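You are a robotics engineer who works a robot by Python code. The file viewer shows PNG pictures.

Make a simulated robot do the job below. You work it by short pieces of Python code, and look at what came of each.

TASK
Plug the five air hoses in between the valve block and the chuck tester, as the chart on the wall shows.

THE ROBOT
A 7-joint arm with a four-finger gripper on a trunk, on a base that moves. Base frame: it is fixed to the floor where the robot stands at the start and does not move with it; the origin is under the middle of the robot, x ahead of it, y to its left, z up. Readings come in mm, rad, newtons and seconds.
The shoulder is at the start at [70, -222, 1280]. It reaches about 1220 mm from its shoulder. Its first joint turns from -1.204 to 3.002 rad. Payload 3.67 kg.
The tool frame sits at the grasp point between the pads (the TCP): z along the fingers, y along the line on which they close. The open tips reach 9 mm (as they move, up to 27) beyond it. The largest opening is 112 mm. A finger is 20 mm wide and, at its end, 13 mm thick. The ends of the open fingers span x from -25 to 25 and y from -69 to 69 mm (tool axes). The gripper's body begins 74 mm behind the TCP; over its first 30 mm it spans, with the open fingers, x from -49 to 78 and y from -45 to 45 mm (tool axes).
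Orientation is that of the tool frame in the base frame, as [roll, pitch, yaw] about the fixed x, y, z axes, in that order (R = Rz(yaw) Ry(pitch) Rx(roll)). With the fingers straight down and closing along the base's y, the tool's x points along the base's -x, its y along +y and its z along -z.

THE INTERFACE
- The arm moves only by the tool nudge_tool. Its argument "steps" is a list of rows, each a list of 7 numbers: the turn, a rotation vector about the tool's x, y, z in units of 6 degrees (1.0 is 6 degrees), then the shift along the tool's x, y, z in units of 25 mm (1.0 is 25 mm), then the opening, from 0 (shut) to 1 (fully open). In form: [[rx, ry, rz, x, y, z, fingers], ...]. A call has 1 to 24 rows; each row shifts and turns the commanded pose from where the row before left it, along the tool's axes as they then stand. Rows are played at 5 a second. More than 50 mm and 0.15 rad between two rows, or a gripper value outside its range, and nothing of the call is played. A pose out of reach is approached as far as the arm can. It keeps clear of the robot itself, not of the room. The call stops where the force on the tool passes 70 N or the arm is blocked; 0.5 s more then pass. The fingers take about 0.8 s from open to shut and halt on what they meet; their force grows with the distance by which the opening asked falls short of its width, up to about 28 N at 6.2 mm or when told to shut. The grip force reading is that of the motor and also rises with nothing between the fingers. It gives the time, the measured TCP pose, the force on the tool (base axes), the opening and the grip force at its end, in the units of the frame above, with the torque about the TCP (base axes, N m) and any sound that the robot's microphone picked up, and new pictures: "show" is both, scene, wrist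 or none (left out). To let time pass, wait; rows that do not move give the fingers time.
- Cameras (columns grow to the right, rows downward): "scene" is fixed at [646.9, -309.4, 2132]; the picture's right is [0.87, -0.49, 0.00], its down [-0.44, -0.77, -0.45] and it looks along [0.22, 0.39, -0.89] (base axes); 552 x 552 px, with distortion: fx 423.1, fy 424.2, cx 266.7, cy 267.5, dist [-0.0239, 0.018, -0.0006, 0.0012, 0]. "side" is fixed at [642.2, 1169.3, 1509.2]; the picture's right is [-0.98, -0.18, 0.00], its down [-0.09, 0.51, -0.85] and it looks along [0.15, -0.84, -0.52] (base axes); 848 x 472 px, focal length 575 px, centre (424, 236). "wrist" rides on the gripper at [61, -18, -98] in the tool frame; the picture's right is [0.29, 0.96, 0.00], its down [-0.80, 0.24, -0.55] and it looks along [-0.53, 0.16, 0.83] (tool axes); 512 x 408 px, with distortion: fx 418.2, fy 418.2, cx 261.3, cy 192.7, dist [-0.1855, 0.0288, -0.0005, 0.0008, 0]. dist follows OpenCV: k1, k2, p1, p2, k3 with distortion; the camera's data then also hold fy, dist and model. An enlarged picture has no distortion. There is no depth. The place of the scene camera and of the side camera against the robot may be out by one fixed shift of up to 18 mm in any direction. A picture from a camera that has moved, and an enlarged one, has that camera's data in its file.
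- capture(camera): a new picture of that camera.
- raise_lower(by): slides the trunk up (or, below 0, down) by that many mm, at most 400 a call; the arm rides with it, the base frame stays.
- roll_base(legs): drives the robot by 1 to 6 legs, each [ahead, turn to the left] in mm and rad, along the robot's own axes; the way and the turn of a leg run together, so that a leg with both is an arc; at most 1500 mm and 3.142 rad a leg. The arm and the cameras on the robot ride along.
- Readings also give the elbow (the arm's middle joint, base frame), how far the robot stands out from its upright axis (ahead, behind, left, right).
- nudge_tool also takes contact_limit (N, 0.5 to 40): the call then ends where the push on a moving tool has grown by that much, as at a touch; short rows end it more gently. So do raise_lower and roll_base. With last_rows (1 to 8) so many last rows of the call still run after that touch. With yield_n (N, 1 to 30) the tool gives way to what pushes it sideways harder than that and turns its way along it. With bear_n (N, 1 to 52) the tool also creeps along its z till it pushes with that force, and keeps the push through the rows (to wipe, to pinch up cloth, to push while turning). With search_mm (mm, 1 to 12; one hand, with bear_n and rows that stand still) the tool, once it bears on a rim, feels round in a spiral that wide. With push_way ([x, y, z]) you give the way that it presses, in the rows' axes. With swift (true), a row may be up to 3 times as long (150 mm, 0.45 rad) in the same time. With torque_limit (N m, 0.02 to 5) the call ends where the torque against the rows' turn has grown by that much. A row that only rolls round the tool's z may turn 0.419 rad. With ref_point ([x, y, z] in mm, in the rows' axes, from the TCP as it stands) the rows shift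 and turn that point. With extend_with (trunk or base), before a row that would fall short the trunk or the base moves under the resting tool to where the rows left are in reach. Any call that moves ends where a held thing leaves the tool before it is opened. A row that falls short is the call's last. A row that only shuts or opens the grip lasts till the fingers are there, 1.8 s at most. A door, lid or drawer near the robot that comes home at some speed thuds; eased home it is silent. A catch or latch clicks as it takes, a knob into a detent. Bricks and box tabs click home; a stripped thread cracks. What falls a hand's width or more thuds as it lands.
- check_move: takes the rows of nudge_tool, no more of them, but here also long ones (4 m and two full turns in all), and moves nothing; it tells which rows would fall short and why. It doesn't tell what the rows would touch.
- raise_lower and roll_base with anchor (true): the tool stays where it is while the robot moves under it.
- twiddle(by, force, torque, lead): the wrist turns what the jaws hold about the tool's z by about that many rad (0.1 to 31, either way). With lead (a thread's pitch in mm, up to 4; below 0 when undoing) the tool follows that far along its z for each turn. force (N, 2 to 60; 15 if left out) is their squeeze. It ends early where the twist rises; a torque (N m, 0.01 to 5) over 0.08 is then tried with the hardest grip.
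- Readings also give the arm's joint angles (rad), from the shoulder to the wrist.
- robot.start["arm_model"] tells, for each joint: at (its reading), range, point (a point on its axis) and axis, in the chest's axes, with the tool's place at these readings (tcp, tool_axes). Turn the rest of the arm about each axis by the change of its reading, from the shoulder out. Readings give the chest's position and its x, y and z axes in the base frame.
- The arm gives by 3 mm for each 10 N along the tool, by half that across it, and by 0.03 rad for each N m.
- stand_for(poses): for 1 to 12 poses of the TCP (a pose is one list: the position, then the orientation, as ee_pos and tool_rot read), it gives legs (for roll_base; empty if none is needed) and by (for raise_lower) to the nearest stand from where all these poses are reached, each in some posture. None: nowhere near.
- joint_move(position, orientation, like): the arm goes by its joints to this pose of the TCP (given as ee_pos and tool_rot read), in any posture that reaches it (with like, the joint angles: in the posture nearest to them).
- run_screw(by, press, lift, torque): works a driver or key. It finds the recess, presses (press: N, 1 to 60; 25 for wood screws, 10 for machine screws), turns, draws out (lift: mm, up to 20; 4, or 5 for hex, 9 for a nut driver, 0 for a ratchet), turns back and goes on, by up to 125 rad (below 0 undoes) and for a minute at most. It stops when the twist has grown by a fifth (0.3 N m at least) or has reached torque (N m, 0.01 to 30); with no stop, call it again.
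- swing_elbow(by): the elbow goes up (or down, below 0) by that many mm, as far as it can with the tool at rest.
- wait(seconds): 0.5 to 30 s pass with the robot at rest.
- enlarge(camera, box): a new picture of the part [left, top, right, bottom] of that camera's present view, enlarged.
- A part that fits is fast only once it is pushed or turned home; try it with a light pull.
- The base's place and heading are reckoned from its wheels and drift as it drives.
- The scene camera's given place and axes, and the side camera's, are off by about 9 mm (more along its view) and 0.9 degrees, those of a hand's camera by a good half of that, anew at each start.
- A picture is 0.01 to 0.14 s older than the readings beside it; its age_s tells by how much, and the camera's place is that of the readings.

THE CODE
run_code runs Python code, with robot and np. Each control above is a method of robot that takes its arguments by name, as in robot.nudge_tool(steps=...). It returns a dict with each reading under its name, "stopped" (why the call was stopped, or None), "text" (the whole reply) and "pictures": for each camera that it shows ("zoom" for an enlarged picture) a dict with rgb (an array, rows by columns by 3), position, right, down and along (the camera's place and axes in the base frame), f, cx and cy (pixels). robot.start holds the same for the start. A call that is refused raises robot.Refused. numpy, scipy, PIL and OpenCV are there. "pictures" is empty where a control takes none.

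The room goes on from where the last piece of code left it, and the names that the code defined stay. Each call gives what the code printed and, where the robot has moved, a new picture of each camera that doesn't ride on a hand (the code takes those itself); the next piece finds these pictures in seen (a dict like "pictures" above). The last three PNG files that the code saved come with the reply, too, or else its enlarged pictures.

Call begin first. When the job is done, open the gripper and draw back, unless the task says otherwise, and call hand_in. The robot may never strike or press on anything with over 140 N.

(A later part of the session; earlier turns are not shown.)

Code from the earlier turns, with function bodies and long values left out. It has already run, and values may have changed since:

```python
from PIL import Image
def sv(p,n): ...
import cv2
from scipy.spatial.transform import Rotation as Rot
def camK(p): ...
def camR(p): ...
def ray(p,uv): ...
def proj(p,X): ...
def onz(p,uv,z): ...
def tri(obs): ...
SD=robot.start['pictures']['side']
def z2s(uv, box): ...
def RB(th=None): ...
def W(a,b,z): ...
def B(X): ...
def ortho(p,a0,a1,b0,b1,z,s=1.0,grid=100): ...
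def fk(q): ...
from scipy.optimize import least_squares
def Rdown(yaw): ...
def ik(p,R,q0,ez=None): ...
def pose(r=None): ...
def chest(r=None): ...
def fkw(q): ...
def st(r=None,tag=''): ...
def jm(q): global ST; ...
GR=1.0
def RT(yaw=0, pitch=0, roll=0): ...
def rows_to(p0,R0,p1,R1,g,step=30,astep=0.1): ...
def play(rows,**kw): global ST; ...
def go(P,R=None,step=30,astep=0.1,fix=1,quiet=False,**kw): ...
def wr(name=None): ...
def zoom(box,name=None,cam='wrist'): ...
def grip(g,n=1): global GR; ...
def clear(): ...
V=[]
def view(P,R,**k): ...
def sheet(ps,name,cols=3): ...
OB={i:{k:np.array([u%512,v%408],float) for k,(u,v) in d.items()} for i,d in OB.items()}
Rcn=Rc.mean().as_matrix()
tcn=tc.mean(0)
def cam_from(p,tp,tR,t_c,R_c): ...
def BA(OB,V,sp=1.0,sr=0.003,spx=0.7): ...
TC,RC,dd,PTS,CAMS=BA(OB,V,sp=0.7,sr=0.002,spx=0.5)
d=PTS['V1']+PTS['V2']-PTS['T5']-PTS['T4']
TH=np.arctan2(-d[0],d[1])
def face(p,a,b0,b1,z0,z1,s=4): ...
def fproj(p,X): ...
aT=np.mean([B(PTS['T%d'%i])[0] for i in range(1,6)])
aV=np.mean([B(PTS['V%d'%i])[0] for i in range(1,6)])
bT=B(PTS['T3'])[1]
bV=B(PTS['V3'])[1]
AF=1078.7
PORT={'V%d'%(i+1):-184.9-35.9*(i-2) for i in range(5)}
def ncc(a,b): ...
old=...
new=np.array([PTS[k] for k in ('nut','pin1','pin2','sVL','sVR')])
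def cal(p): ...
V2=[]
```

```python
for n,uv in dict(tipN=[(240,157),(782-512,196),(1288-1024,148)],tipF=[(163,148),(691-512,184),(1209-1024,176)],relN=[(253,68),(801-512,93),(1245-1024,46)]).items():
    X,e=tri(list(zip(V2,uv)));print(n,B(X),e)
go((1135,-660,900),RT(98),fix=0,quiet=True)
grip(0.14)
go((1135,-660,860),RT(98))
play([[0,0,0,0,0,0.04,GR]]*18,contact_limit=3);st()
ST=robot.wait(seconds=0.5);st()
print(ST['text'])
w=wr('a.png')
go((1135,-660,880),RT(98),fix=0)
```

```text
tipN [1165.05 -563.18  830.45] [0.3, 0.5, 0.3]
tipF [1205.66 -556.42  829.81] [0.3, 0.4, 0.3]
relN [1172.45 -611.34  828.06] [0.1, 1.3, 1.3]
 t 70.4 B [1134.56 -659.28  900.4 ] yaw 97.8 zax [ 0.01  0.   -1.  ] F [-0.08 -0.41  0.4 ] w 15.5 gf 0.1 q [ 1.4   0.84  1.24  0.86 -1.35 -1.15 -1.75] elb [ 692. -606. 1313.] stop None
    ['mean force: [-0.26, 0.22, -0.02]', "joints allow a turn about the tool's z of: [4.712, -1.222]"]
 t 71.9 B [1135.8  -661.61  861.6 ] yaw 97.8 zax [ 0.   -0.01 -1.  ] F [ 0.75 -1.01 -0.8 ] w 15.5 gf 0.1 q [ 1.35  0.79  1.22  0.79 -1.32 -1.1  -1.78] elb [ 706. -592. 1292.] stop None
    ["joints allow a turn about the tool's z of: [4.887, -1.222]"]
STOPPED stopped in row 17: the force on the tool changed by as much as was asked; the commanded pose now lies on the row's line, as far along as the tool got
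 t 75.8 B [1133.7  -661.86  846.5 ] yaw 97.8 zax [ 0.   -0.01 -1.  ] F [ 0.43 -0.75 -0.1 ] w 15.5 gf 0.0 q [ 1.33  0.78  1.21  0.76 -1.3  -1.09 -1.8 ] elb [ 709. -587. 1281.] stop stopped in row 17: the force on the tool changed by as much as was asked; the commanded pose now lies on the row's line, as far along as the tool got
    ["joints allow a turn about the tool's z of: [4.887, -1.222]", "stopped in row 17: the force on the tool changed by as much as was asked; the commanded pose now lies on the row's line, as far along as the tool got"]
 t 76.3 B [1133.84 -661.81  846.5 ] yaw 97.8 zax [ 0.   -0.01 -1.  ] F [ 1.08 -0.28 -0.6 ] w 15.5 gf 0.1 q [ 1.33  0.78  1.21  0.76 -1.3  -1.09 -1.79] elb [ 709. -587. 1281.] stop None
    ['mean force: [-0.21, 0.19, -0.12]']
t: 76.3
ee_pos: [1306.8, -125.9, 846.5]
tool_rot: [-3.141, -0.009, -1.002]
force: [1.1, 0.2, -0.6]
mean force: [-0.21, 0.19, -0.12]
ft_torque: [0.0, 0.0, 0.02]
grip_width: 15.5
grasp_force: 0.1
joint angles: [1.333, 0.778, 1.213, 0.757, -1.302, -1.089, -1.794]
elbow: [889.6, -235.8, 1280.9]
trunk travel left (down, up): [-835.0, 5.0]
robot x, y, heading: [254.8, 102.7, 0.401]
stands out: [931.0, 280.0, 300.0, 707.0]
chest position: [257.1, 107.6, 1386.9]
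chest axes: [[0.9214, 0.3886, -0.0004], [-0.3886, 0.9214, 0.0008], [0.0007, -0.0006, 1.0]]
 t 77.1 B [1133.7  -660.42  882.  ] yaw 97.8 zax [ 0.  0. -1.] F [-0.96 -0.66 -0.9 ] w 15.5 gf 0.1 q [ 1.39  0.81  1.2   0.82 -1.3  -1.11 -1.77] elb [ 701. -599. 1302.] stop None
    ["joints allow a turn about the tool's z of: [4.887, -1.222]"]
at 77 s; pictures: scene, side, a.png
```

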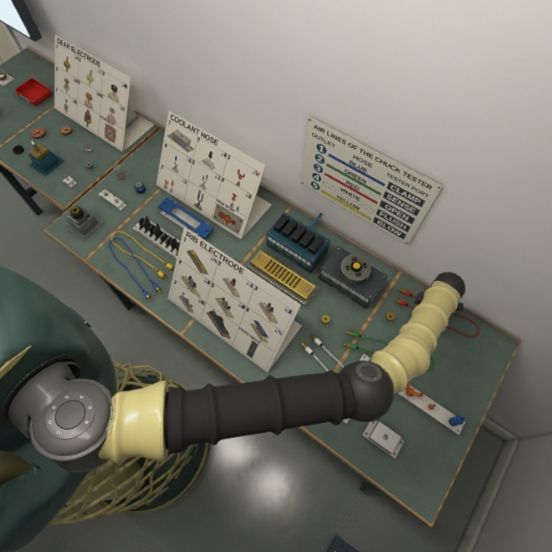

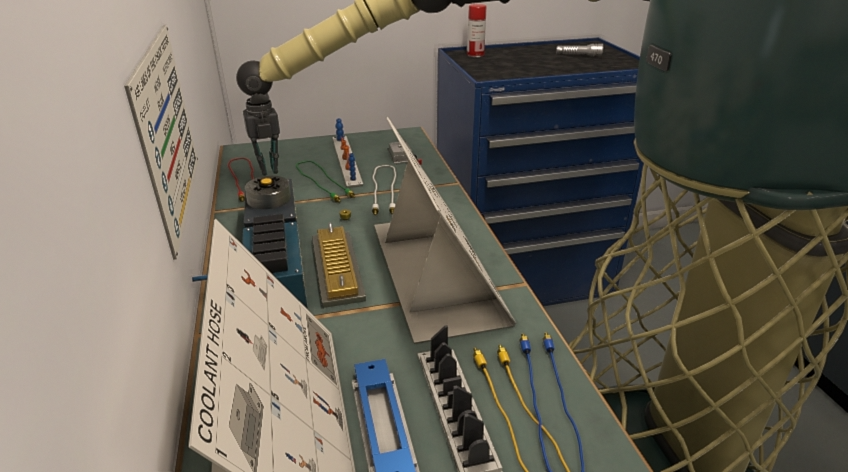

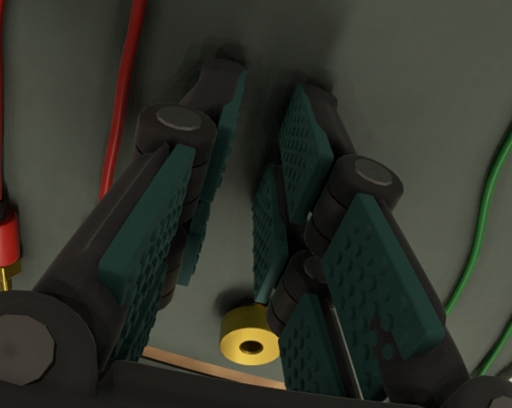

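```python
def dirv(y): return np.array([np.cos(np.radians(y)),np.sin(np.radians(y))])
def gpos(tip,yaw,d=47.5): return np.array(tip[:2])-d*dirv(yaw)
def toolortho(p,zt,x0=-70,x1=40,y0=-30,y1=30,s=7):
    # view of the plane z_tool=zt; up = ahead of the plug (-x), left = +y
    q=cam_from(p,np.zeros(3),np.eye(3),TC,RC)
    xx=np.arange(x0,x1,1/s);yy=np.arange(y1,y0,-1/s);X,Y=np.meshgrid(xx,yy,indexing='ij')
    uv=fproj(q,np.stack([X.ravel(),Y.ravel(),np.full(X.size,zt)],1))
    im=cv2.remap(np.asarray(p['rgb']).astype('uint8'),uv[:,0].reshape(X.shape).astype('f4'),uv[:,1].reshape(X.shape).astype('f4'),cv2.INTER_CUBIC)
    im=(255*(im/255.)**0.7).astype('uint8')
    for x in range(int(np.ceil(x0/10)*10),x1,10):
        r=int((x-x0)*s);cv2.putText(im,str(x),(2,r+4),0,0.4,(255,255,255),1)
        for y in range(int(np.ceil(y0/10)*10),y1,10): cv2.drawMarker(im,(int((y1-y)*s),r),(0,255,255) if y==0 else (255,255,255),cv2.MARKER_CROSS,5,1)
    return im
ZG=849.5;ZA=829.8
grip(0.27)
g=gpos((1165.3,-563.2),98.6)
go((*g,880),RT(98.6),fix=0)
go((*g,ZG),RT(98.6),step=8,fix=0,contact_limit=5)
w=wr('a.png');Image.fromarray(toolortho(w,pose()[0][2]-ZA)).save('b.png')
```

```text
t 77.6 B [1133.53 -660.56  881.9 ] yaw 98.4 zax [ 0.  0. -1.] F [-0.23  0.22 -0.4 ] w 30.3 gf 0.1 q [ 1.39  0.81  1.2   0.82 -1.3  -1.11 -1.78] elb [ 701. -599. 1302.] stop None
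    ['mean force: [-0.04, 0.03, -0.2]', "joints allow a turn about the tool's z of: [4.887, -1.222]"]
 t 78.8 B [1173.27 -610.73  878.3 ] yaw 98.5 zax [-0.01  0.   -1.  ] F [-1.2  -0.22 -0.3 ] w 30.3 gf 0.1 q [ 1.36  0.7   1.23  0.72 -1.3  -1.15 -1.76] elb [ 738. -554. 1291.] stop None
    ["joints allow a turn about the tool's z of: [4.887, -1.222]"]
 t 80.4 B [1174.1  -610.12  849.8 ] yaw 98.3 zax [-0. -0. -1.] F [-0.2   0.53  0.4 ] w 30.3 gf 0.1 q [ 1.32  0.67  1.22  0.65 -1.28 -1.11 -1.79] elb [ 742. -537. 1271.] stop None
    ["joints allow a turn about the tool's z of: [4.887, -1.222]"]
at 80 s; pictures: scene, side, a.png, b.png
```

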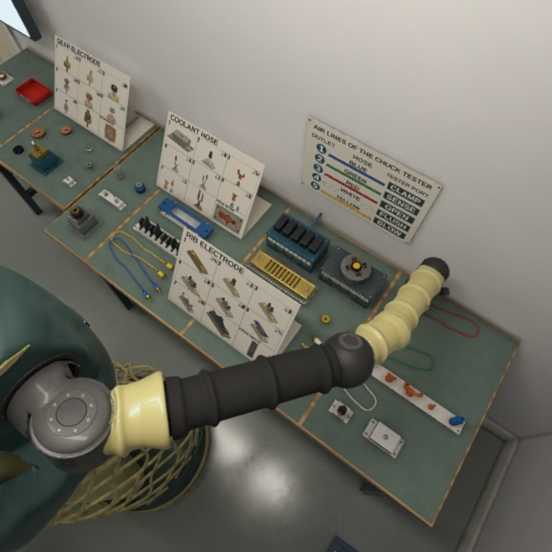

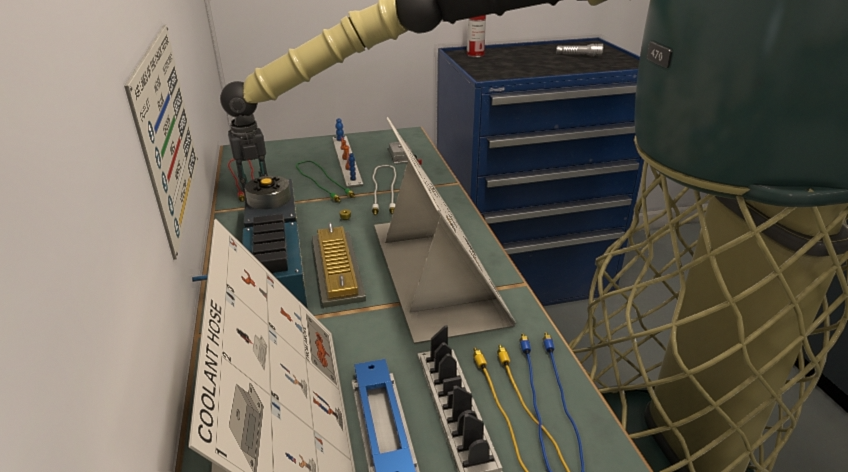

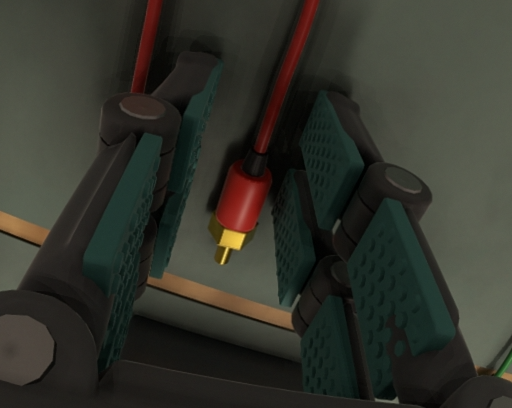

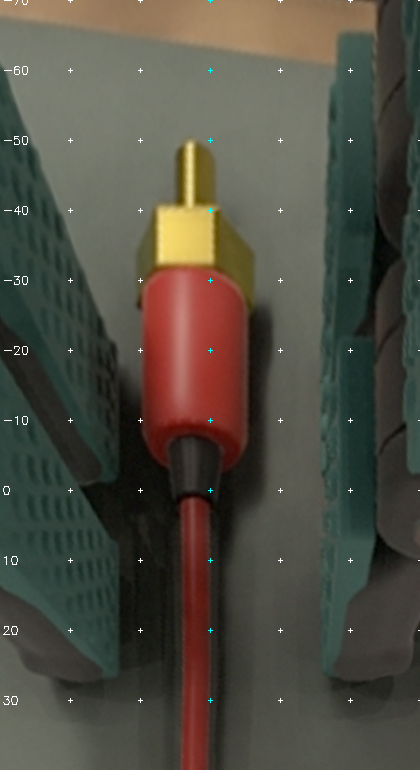

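```python
def rel(x=0,y=0,z=0,rz=0,n=1,quiet=True,**kw):
    ok=play([[0,0,rz/6/n,x/25/n,y/25/n,z/25/n,GR]]*n,**kw)
    if not quiet: st()
    return ok
rel(y=2.4)
grip(0.0,2)
w1=wr()
rel(z=-25,n=3,quiet=False)
w2=wr()
sheet([w1,w2],'a.png',2);sheet([toolortho(w1,20),toolortho(w2,20)],'b.png',2)
zoom([150,110,330,290],'c.png')
```

```text
t 81.7 B [1172.14 -609.11  849.5 ] yaw 98.4 zax [ 0.01  0.   -1.  ] F [-0.19  0.31 -0.6 ] w 17.9 gf 27.2 q [ 1.32  0.68  1.22  0.68 -1.28 -1.1  -1.78] elb [ 741. -544. 1273.] stop None
    ['mean force: [-0.29, 0.05, 0.24]', "joints allow a turn about the tool's z of: [4.887, -1.222]"]
 t 82.7 B [1171.99 -611.35  874.3 ] yaw 98.4 zax [ 0.01  0.   -1.  ] F [-0.08 -0.18 -0.1 ] w 17.9 gf 28.0 q [ 1.37  0.72  1.21  0.75 -1.3  -1.12 -1.75] elb [ 731. -557. 1290.] stop None
    ["joints allow a turn about the tool's z of: [4.887, -1.222]"]
at 83 s; pictures: scene, side, a.png, b.png, c.png
```

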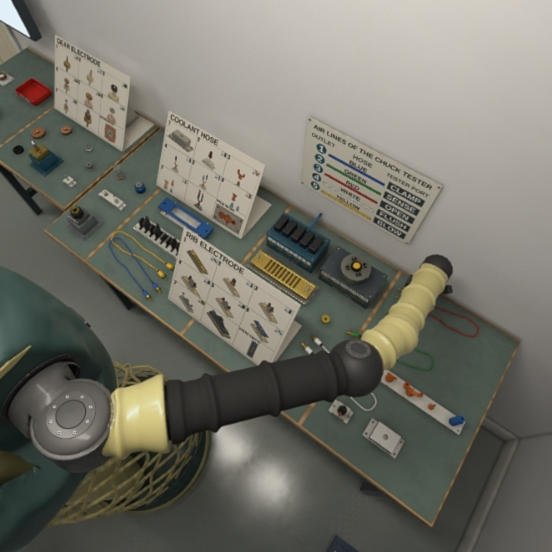

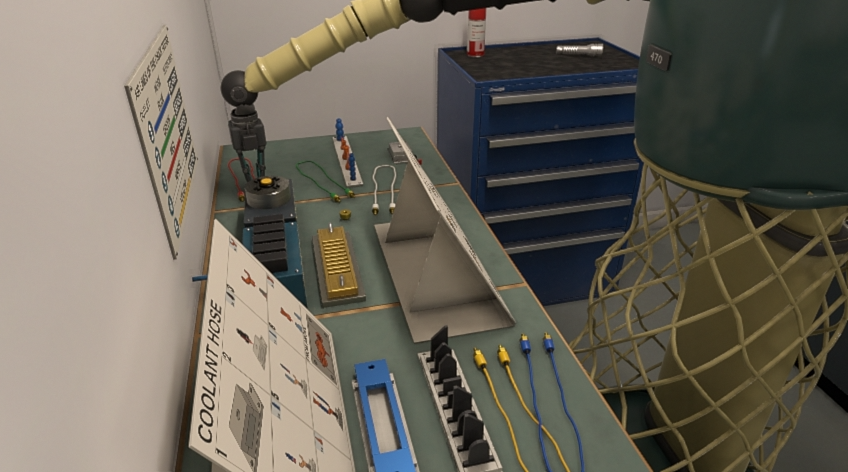

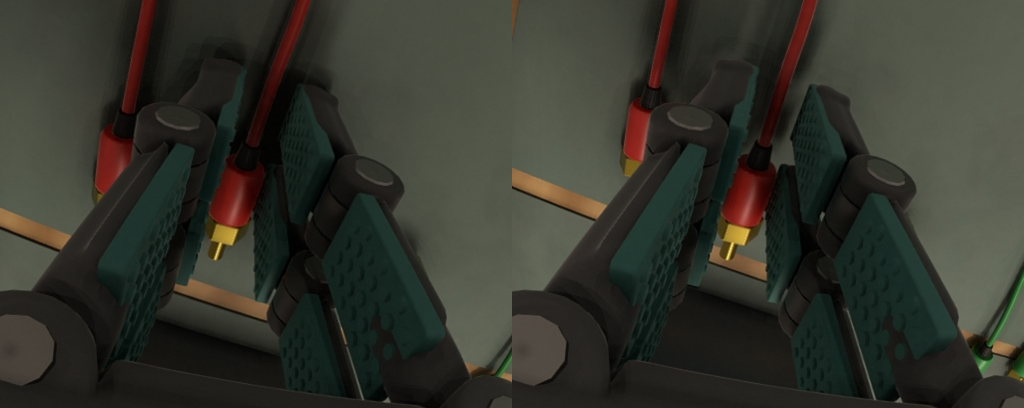

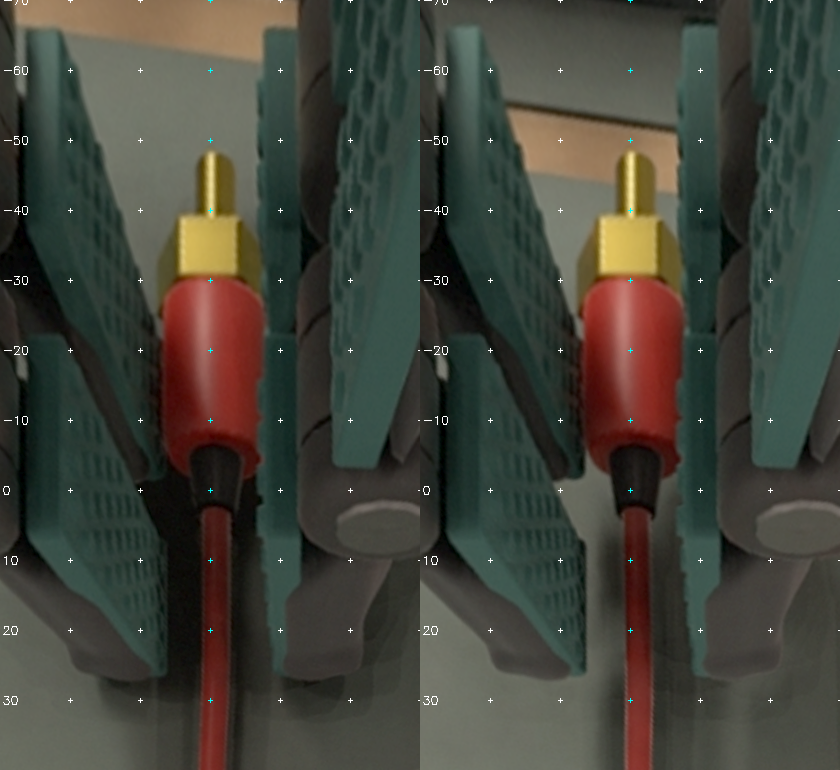

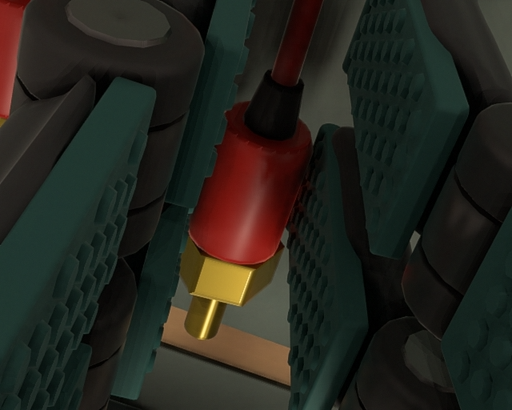

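```python
go((1150,-610,980),RT(85),step=20,fix=0)
go((1040,-520,1000),RT(40),step=20,fix=0)
go((1015,-400,960),RT(0),step=20,fix=0)
go((1022,-338,915),RT(0),step=15,fix=0);print(clear())
w=wr('a.png')
zoom([200,110,420,260],'b.png','side');zoom([270,220,490,440],'c.png','scene')
```

```text
t 84.4 B [1150.44 -609.12  979.2 ] yaw 85.2 zax [-0. -0. -1.] F [-0.44 -0.24 -0.6 ] w 17.9 gf 28.2 q [ 1.56  0.84  1.15  1.   -1.34 -1.21 -1.4 ] elb [ 695. -610. 1362.] stop None
    ["joints allow a turn about the tool's z of: [4.363, -1.571]"]
 t 87.0 B [1039.63 -518.45 1000.8 ] yaw 40.3 zax [ 0. -0. -1.] F [-0.06 -0.85  0.1 ] w 17.9 gf 27.9 q [ 1.7   1.03  1.06  1.53 -1.49 -1.17 -0.27] elb [ 619. -672. 1405.] stop None
    ["joints allow a turn about the tool's z of: [3.316, -2.618]"]
 t 89.7 B [1013.85 -399.84  959.3 ] yaw -0.3 zax [-0.01 -0.   -1.  ] F [-0.85 -0.16  0.6 ] w 17.9 gf 27.4 q [ 1.67  0.93  1.02  1.67 -1.55 -1.1   0.69] elb [ 666. -640. 1398.] stop None
    ["joints allow a turn about the tool's z of: [2.269, -3.665]"]
 t 91.5 B [1022.28 -337.65  914.4 ] yaw -0.3 zax [ 0.    0.01 -1.  ] F [ 0.54  1.18 -0.7 ] w 17.9 gf 27.1 q [ 1.63  0.83  1.    1.66 -1.57 -1.04  0.79] elb [ 701. -605. 1377.] stop None
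    ["joints allow a turn about the tool's z of: [2.094, -3.665]"]
145
at 92 s; pictures: scene, side, a.png, b.png, c.png
```

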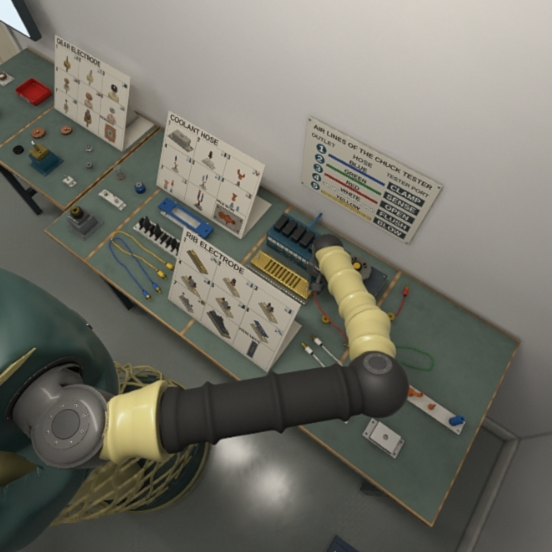

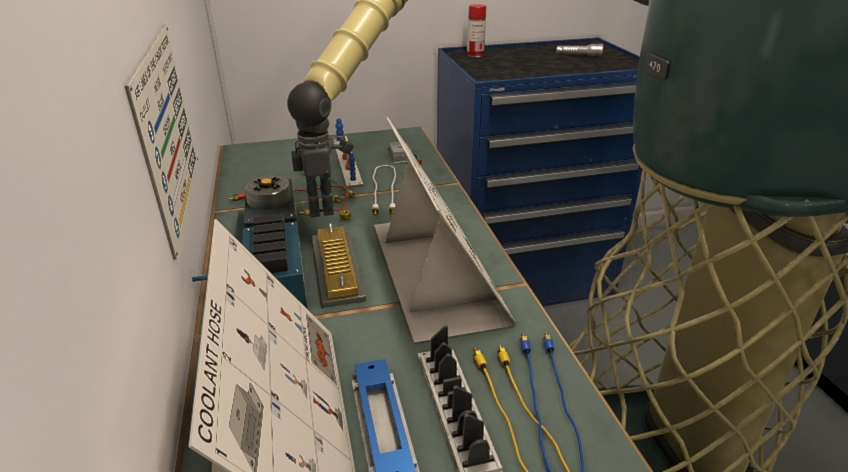

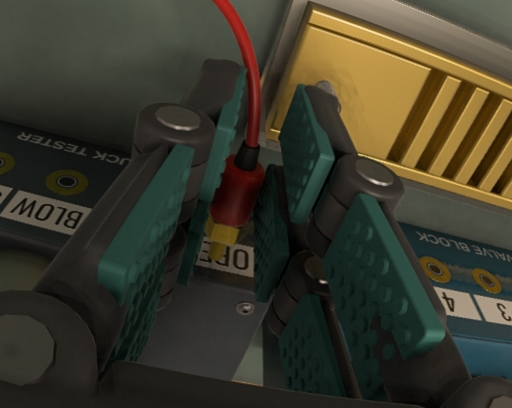

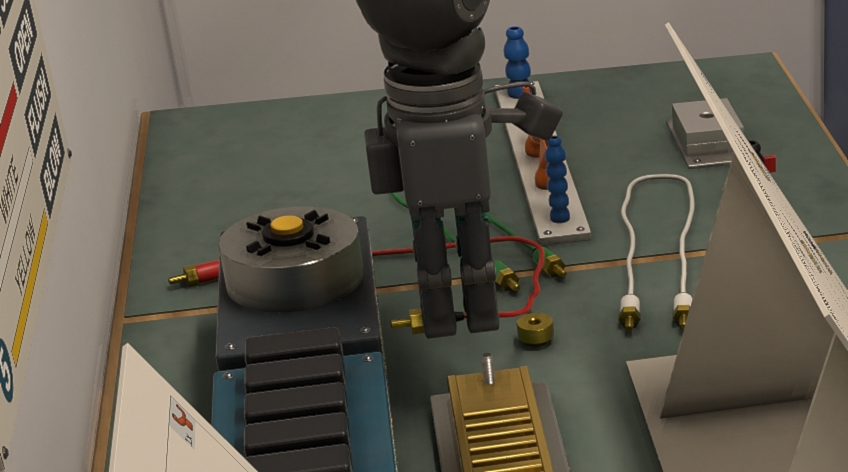

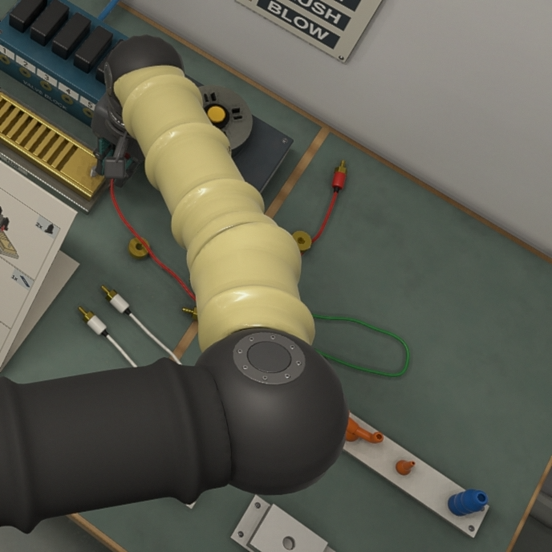

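```python
from scipy import ndimage as ndi
def pmask(polys,dil=4):
    m=np.zeros((408,512),'uint8')
    for P in polys: cv2.fillPoly(m,[np.array(P,'i4')],1)
    m=cv2.dilate(m,np.ones((2*dil+1,2*dil+1),'uint8'));m[:3]=1;m[:,:3]=1;m[:,-3:]=1
    return m==0
BOT=[(0,285),(60,295),(98,340),(115,358),(420,400),(470,372),(512,375),(512,408),(0,408)]
MOPEN=pmask([BOT,[(0,45),(25,30),(72,38),(66,135),(62,200),(10,290),(0,290)],[(452,150),(480,160),(512,200),(512,408),(415,408),(415,378),(378,265),(405,227),(435,232),(420,200)]])
MCLOSED=pmask([BOT,[(0,290),(40,285),(100,200),(135,150),(135,110),(178,100),(205,55),(248,60),(246,90),(200,250),(190,290),(170,305),(140,365),(0,408)],
 [(297,82),(335,88),(360,152),(405,180),(405,205),(470,375),(512,380),(512,408),(280,408),(270,305),(252,300),(255,165),(278,160),(280,130)],
 [(203,268),(205,200),(225,150),(245,0),(268,0),(268,150),(262,200),(235,268)]],3)
S=3
bb=np.arange(-85,-510,-1/S);zz=np.arange(897,826,-1/S);ZZ,BB=np.meshgrid(zz,bb,indexing='ij')
FX=np.stack([np.full(ZZ.size,AF),BB.ravel(),ZZ.ravel()],1)@RB().T
ONF=((BB<-92)&(BB>-278))|((BB<-315)&(BB>-501))
def samp(img,uv): return ndi.map_coordinates(img,[uv[:,1],uv[:,0]],order=1,cval=0)
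def gray(p): return np.asarray(p['rgb']).astype(float)@[0.5,0.4,0.1]
def infov(c,X):
    Xc=(X-np.array(c['position']))@camR(c).T;return (Xc[:,2]>10)&(np.hypot(Xc[:,0],Xc[:,1])<0.95*Xc[:,2])
acc=np.zeros(ZZ.size);ws=np.zeros(ZZ.size)
for i,c in CAMS.items():
    uv=fproj(c,FX);m=(samp(MOPEN.astype(float),uv)>0.99)&infov(c,FX)
    d=FX-c['position'];dist=np.linalg.norm(d,axis=1);wt=m*((d@W(1,0,0))/dist**2*200)**4
    acc+=wt*samp(gray(c),uv);ws+=wt
REF=(acc/np.maximum(ws,1e-9)).reshape(ZZ.shape)
def hp(I,M,s1=1.2,s2=9):
    M=M.astype(float);g=lambda A,s:ndi.gaussian_filter(A*M,s)/np.maximum(ndi.gaussian_filter(M,s),1e-3)
    L=np.log(I+8);return (g(L,s1)-g(L,s2))*M
def locate(p,mask=None,show=None):
    mask=MCLOSED if mask is None else mask
    c0=cal(p);G=gray(p);tp,tR=c0['tp2'],c0['tR2']
    def cam(x):
        dR=Rot.from_rotvec(RB()@x[3:]/500).as_matrix();return cam_from(p,tp+RB()@x[:3],dR@tR,TC,RC),tp+RB()@x[:3],dR@tR
    x=np.zeros(6)
    rgb=np.asarray(p['rgb']).astype(float)
    for s1 in (3,1.2):
        c=cam(x)[0];uv=fproj(c,FX)
        M=((samp(mask.astype(float),uv)>0.99)&infov(c,FX)).reshape(ZZ.shape)&ONF&(ws.reshape(ZZ.shape)>0)
        for k in USED: M&=~((abs(BB-PORT[k])<30)&(ZZ<872))
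        cols=np.where(M.any(0))[0];sl=slice(cols[0],cols[-1]+1);Ms=M[:,sl];Xs=FX.reshape(*ZZ.shape,3)[:,sl].reshape(-1,3)
        Rf=hp(REF[:,sl],Ms,s1)[Ms]
        def f(x):
            I=samp(G,fproj(cam(x)[0],Xs)).reshape(Ms.shape);h=hp(I,Ms,s1)[Ms];k=(h@Rf)/(h@h)
            return np.concatenate([(k*h-Rf)/0.1/8,x[:3]/0.8,x[3:]/0.9])
        s=least_squares(f,x,diff_step=None,x_scale=1,loss='soft_l1',f_scale=1,max_nfev=12,jac=lambda x:np.stack([(f(x+0.05*e)-f(x-0.05*e))/0.1 for e in np.eye(6)],1));x=s.x
    c,P,R=cam(x);I=samp(G,fproj(c,Xs)).reshape(Ms.shape);q=np.corrcoef(hp(I,Ms)[Ms],Rf)[0,1]
    if show: Image.fromarray(np.clip(np.vstack([np.dstack([I*Ms,REF[:,sl],REF[:,sl]])*1.4]),0,255).astype('uint8')).save(show)
    c['P'],c['R']=P,R
    print('locate dx',x,'ncc %.2f'%q,'n',Ms.sum(),'TCP',B(P))
    return c
USED=[]
Image.fromarray(np.clip(REF*1.4,0,255).astype('uint8')).save('a.png')
c=locate(w,show='b.png')
for i in (2,8): locate(V[i],MOPEN);print(B(dd[i,:3]+V[i]['tp']))
```

```text
locate dx [-0.16  0.21  0.54 -1.86 -0.15  0.  ] ncc 0.97 n 63235 TCP [1022.34 -337.44  914.94]
locate dx [ 0.48  0.35 -0.   -0.42 -0.47 -0.21] ncc 0.99 n 104957 TCP [1001.6  -432.57  929.31]
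[1001.63 -432.65  929.47]
locate dx [ 0.14 -0.53  0.47  0.14 -0.27  0.21] ncc 0.98 n 85630 TCP [1010.44 -241.01  930.56]
[1010.52 -241.04  930.53]
at 92 s; pictures: a.png, b.png
```

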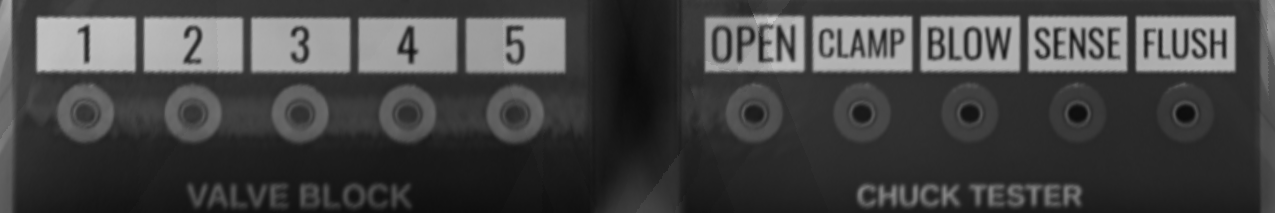

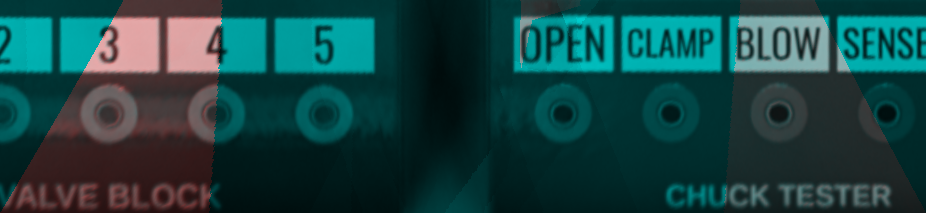

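```python
ZP=859.3;PORT.update(V1=-113.3,V2=-149.1,V3=-185.0,V4=-220.8,V5=-256.7,T1=-336.3,T2=-372.2,T3=-408.2,T4=-444.2,T5=-480.2)
TIP=np.array([-46.5,-0.7,20.3])
def tipB(c): return B(c['P']+c['R']@TIP)
def mv_tip(c,tip,R,step=8,**kw):
    p1=W(*tip)-R@TIP
    ok=play(rows_to(c['P'],c['R'],p1,R,GR,step,0.05),**kw);return ok
def look(port,name=None,mask=None):
    p=wr();c=locate(p,mask);t=tipB(c);Rb=RB().T@c['R']
    print('  tip-port',t-[AF,PORT[port],ZP],'yaw %.1f pitch %.1f'%(np.degrees(np.arctan2(-Rb[1,0],-Rb[0,0])),np.degrees(np.arcsin(-Rb[2,0]))),'F',B(ST['force']))
    return c
mv_tip(c,(AF-5,PORT['T1']-1.5,ZP+25),RT(2.5));c=look('T1')
mv_tip(c,(AF-5,PORT['T1']-1.0,ZP),RT(2.5),step=4,contact_limit=4);st();c=look('T1')
zoom([150,170,290,310],'a.png')
u=fproj(SD,c['P']+c['R']@TIP-np.array([-1,19,7]))[0];print(u)
zoom([u[0]-40,u[1]-35,u[0]+70,u[1]+27],'b.png','side')
```

```text
locate dx [-0.83 -0.    0.22 -1.43  0.06 -0.18] ncc 0.96 n 59873 TCP [1027.44 -338.64  905.43]
  tip-port [-4.81 -1.07 25.74] yaw 2.6 pitch -0.1 F [0.04 0.09 0.7 ]
 t 94.2 B [1028.34 -339.56  878.2 ] yaw 2.7 zax [ 0.01  0.   -1.  ] F [1.02 0.3  0.5 ] w 17.9 gf 27.6 q [ 1.63  0.79  0.94  1.61 -1.55 -0.98  0.73] elb [ 715. -591. 1367.] stop None
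    ["joints allow a turn about the tool's z of: [2.269, -3.665]"]
locate dx [ 0.42  0.17  0.86 -1.84  0.95 -1.23] ncc 0.93 n 46494 TCP [1028.92 -340.02  879.8 ]
  tip-port [-3.19 -2.4   0.43] yaw 2.5 pitch 0.3 F [1.02 0.3  0.5 ]
[298.82 226.35]
at 94 s; pictures: scene, side, a.png, b.png
```

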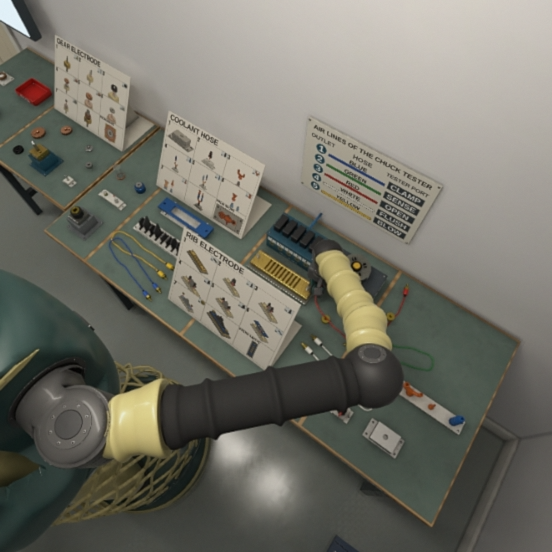

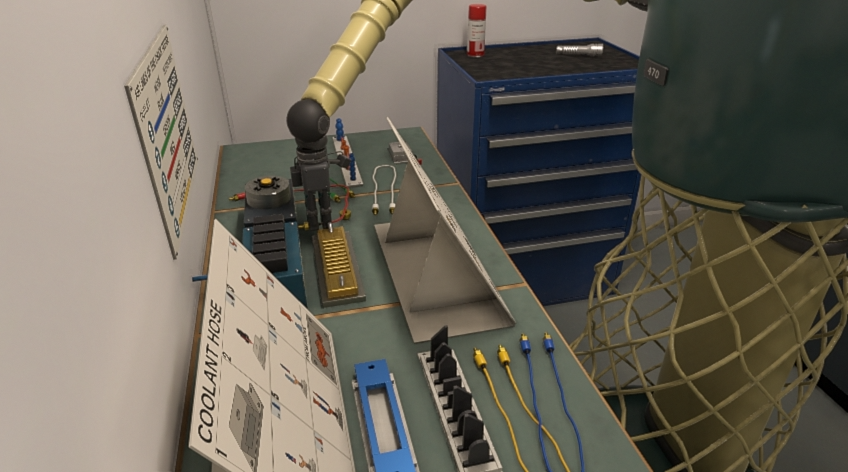

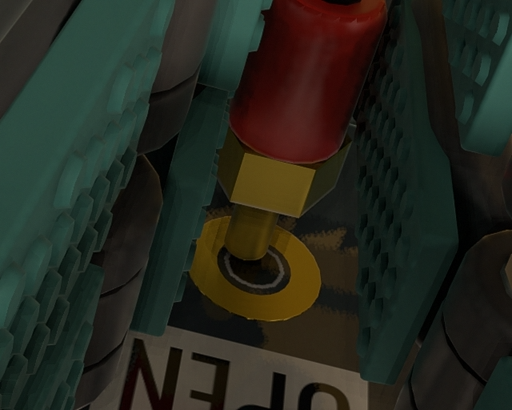

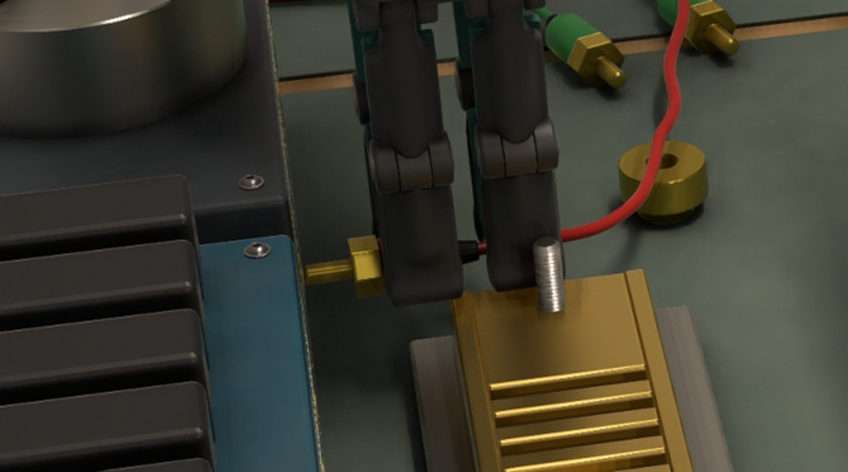

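```python
def zcam(z,c):
    q=dict(z)
    # zoom pictures share the wrist camera's axes; use the located pose
    for k in ('position','right','down','along'): q[k]=c[k]
    return q
def overlay(c,port,name,box=(165,185,275,295)):
    z=zoom(box);q=zcam(z,c);im=(255*(np.asarray(z['rgb'])/255.)**0.6).astype('uint8').copy()
    t=np.linspace(0,2*np.pi,40)
    def draw(X,col):
        for u in fproj(q,X): cv2.circle(im,(int(round(u[0])),int(round(u[1]))),1,col,-1)
    for r in (3.3,9.5): draw(np.stack([W(AF,PORT[port]+r*np.cos(a),ZP+r*np.sin(a)) for a in t]),(0,255,0))
    draw((TIP+np.stack([0*t+1,2.7*np.cos(t),2.7*np.sin(t)],1))@c['R'].T+c['P'],(0,255,255))
    h=np.radians(np.arange(0,361,60));H=np.stack([0*h+14,8.66*np.cos(h),8.66*np.sin(h)],1)
    draw((TIP+np.concatenate([np.linspace(H[i],H[i+1],8) for i in range(6)]))@c['R'].T+c['P'],(255,0,255))
    if name: Image.fromarray(im).save(name)
    return im
mv_tip(c,(AF-1.5,PORT['T1'],ZP),RT(2.5),step=1.5,contact_limit=3);st();c=look('T1')
im=overlay(c,'T1','a.png');print(im.shape)
z=zoom((165,185,275,295));print({k:v for k,v in z.items() if k in ('f','cx','cy','along','position')},wr()['along'])
```

```text
STOPPED stopped in row 2: the force on the tool changed by as much as was asked; the commanded pose now lies on the row's line, as far along as the tool got
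 t 95.2 B [1030.06 -338.93  878.5 ] yaw 2.7 zax [ 0.    0.01 -1.  ] F [-0.07 -0.63  1.3 ] w 17.9 gf 28.0 q [ 1.63  0.79  0.94  1.61 -1.54 -0.98  0.72] elb [ 716. -591. 1365.] stop stopped in row 2: the force on the tool changed by as much as was asked; the commanded pose now lies on the row's line, as far along as the tool got
    ["joints allow a turn about the tool's z of: [2.269, -3.665]", "stopped in row 2: the force on the tool changed by as much as was asked; the commanded pose now lies on the row's line, as far along as the tool got"]
locate dx [ 0.17  0.5   0.59 -1.11  0.14 -0.44] ncc 0.92 n 46599 TCP [1029.86 -338.9   879.54]
  tip-port [-2.36 -1.04 -0.07] yaw 2.6 pitch -0.0 F [-0.07 -0.63  1.3 ]
(410, 512, 3)
{'position': array([1031.4,   77.4,  976.7]), 'along': array([ 0.39,  0.39, -0.83]), 'f': 1523.8, 'cx': 410.2, 'cy': 28.2} [ 0.39  0.39 -0.83]
at 95 s; pictures: scene, side, a.png
```

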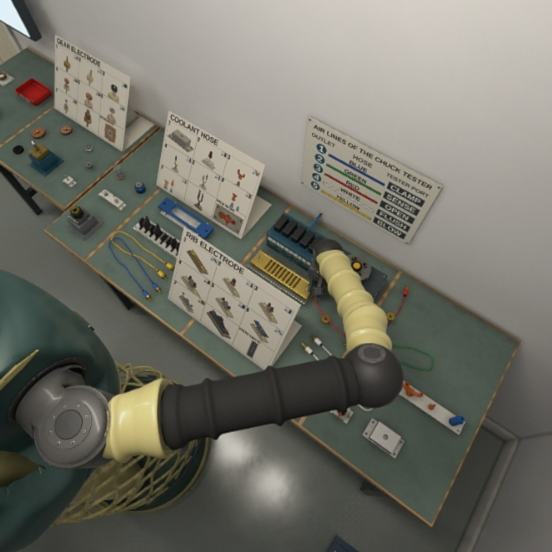

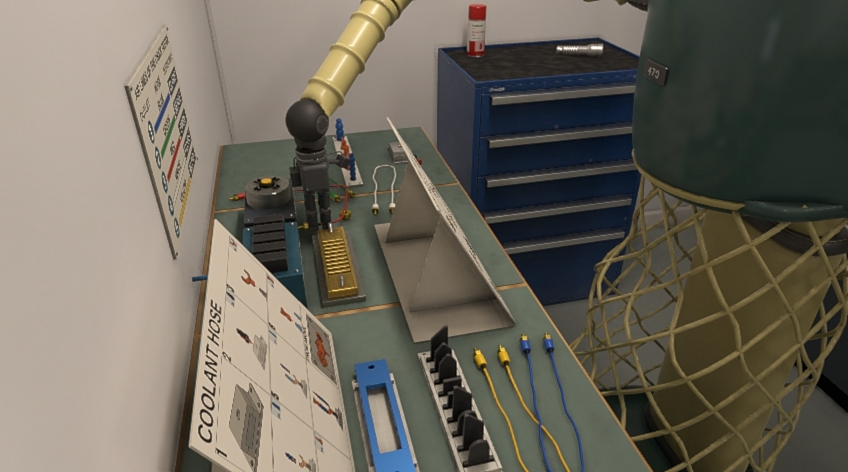

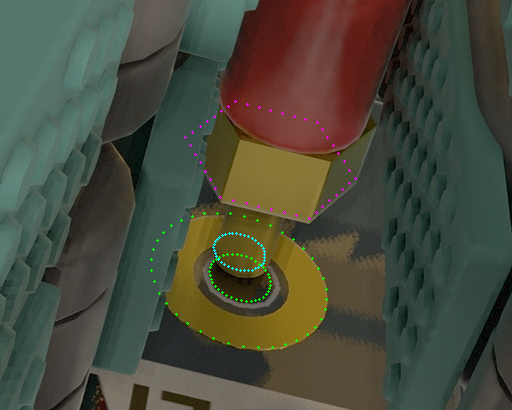

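```python
def mf():
    global ST
    ST=robot.wait(seconds=0.5);f=B(ST['mean force']);print('  meanF',f,'tq',B(ST['ft_torque']));return f
mf()
rel(y=1.0,n=2);mf();c=look('T1')
rel(x=-1.0,n=2);mf();c=look('T1')
overlay(c,'T1','a.png');
```

```text
meanF [-0.52 -0.01  1.22] tq [ 0.   -0.02 -0.01]
  meanF [-0.24 -1.02  1.6 ] tq [0.04 0.04 0.  ]
locate dx [-0.57 -0.66  1.   -1.74  0.43 -0.66] ncc 0.93 n 46431 TCP [1029.9  -338.16  879.56]
  tip-port [-2.33 -0.35 -0.07] yaw 2.6 pitch -0.0 F [ 0.06 -0.36  2.  ]
  meanF [-0.91 -0.9   1.25] tq [ 0.    0.03 -0.01]
locate dx [-0.56 -0.61  0.99 -1.75  0.38 -0.68] ncc 0.93 n 46441 TCP [1029.91 -338.11  879.55]
  tip-port [-2.32 -0.31 -0.07] yaw 2.6 pitch -0.0 F [-0.97 -0.43  1.1 ]
at 98 s; pictures: scene, side, a.png
```

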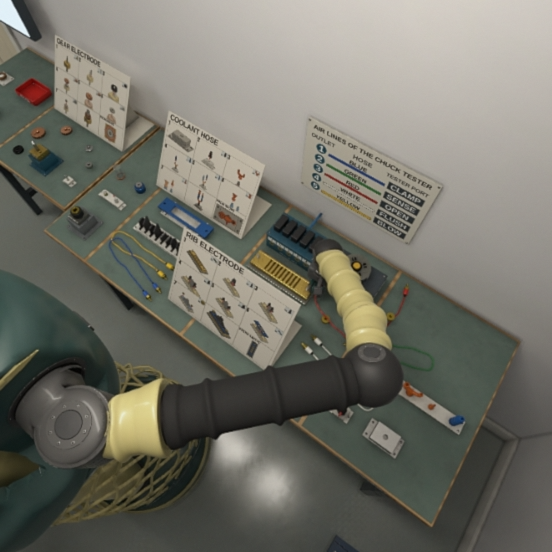

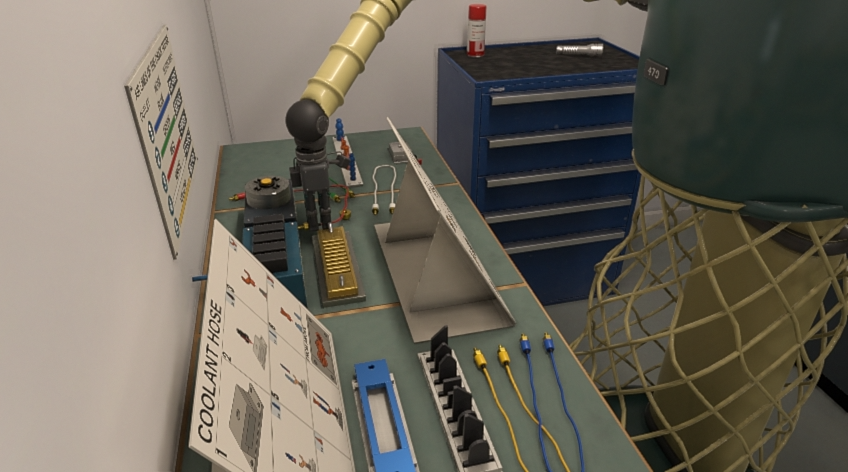

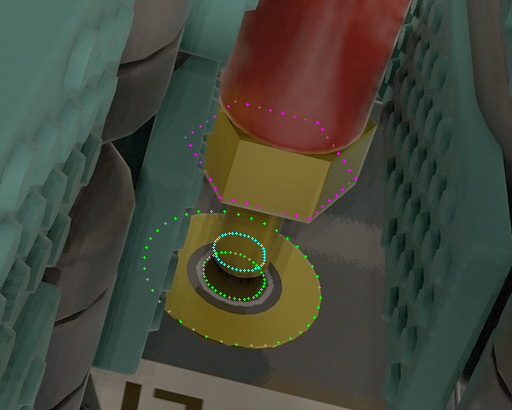

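```python
rel(x=2.0,n=2);mf();c=look('T1')
rel(z=-1.0,n=2);mf();c=look('T1')
rel(z=-1.0,n=2);mf();c=look('T1')
u=[298.8,226.3]
zoom([u[0]-5,u[1]-20,u[0]+55,u[1]+14],'b.png','side');
```

```text
meanF [0.08 0.56 1.06] tq [ 0.05 -0.01  0.  ]
locate dx [-0.47  0.75  0.93 -1.54 -0.03 -0.53] ncc 0.93 n 46154 TCP [1028.74 -338.03  879.54]
  tip-port [-3.47 -0.2  -0.05] yaw 2.6 pitch 0.0 F [ 1.52 -0.04  1.5 ]
  meanF [ 0.32 -0.02  0.28] tq [-0.03 -0.01  0.01]
locate dx [ 0.35  0.    0.5  -1.38  0.13 -0.76] ncc 0.94 n 46837 TCP [1028.46 -338.21  880.79]
  tip-port [-3.76 -0.4   1.18] yaw 2.6 pitch -0.0 F [ 0.   0.  -0.8]
  meanF [-0.2   0.04 -0.35] tq [-0.04 -0.01  0.05]
locate dx [-0.22  0.43  1.11 -1.38  0.11 -0.79] ncc 0.94 n 47002 TCP [1028.13 -338.    881.25]
  tip-port [-4.1  -0.2   1.64] yaw 2.6 pitch -0.0 F [ 0.13 -1.38  0.4 ]
at 102 s; pictures: scene, side, b.png
```

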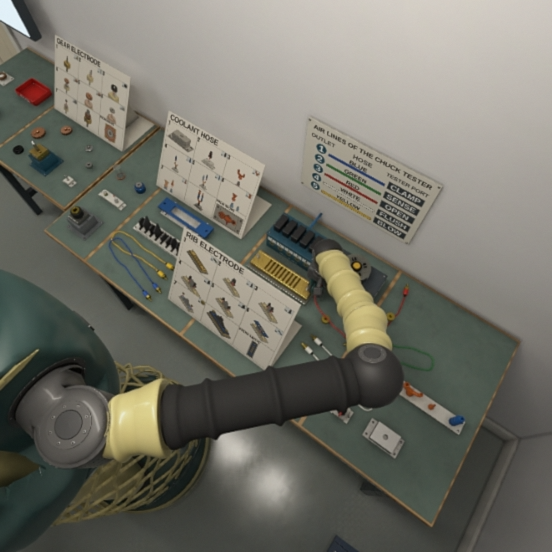

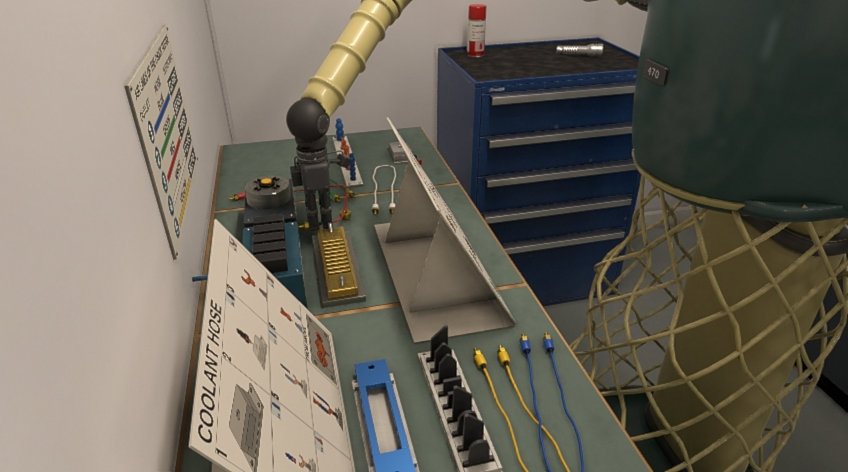

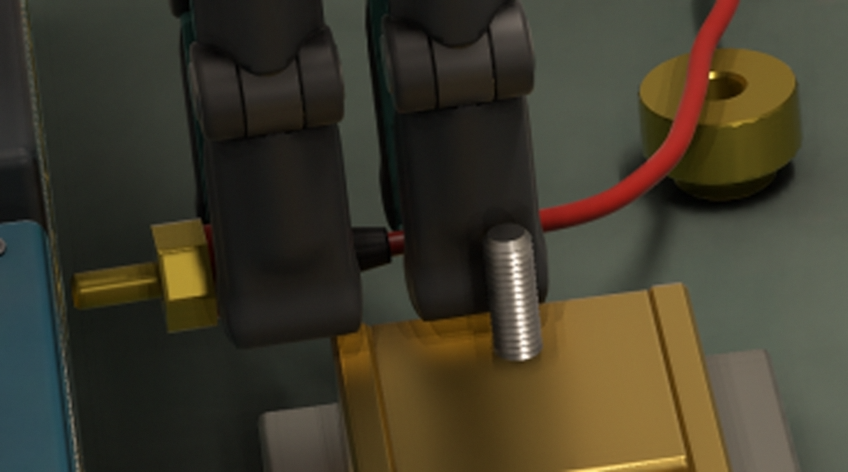

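```python
TIP=np.array([-47.0,-0.7,20.3])
mv_tip(c,(AF-2,PORT['T1'],ZP+0.3),RT(2.5,-1.2),step=1.5);mf();c=look('T1')
i1=overlay(c,'T1',None)
rel(x=-6,n=8,contact_limit=6,quiet=False);mf();c=look('T1')
i2=overlay(c,'T1',None);sheet([i1,i2],'a.png',2)
```

```text
meanF [0.06 0.04 0.34] tq [-0.    0.01  0.  ]
locate dx [ 0.16  0.59  1.11 -1.9   0.04 -0.27] ncc 0.94 n 46736 TCP [1030.33 -337.14  881.41]
  tip-port [-1.71  0.49  1.08] yaw 2.6 pitch -0.9 F [-0.19  0.31 -0.8 ]
STOPPED stopped in row 6: the force on the tool changed by as much as was asked; the commanded pose now lies on the row's line, as far along as the tool got
 t 105.0 B [1032.4  -337.92  881.5 ] yaw 2.5 zax [-0.02 -0.   -1.  ] F [-0.43 -0.46  1.  ] w 17.9 gf 28.4 q [ 1.64  0.78  0.94  1.6  -1.52 -0.99  0.72] elb [ 721. -585. 1366.] stop stopped in row 6: the force on the tool changed by as much as was asked; the commanded pose now lies on the row's line, as far along as the tool got
    ["joints allow a turn about the tool's z of: [2.269, -3.665]", "stopped in row 6: the force on the tool changed by as much as was asked; the commanded pose now lies on the row's line, as far along as the tool got"]
  meanF [-1.3  -0.94  0.57] tq [-0.02  0.01 -0.05]
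locate dx [-0.58  0.5   0.83 -2.17  0.34 -0.02] ncc 0.94 n 47654 TCP [1031.35 -337.24  882.37]
  tip-port [-0.66  0.31  2.08] yaw 2.5 pitch -0.8 F [-1.84 -1.13  0.8 ]
at 105 s; pictures: scene, side, a.png
```

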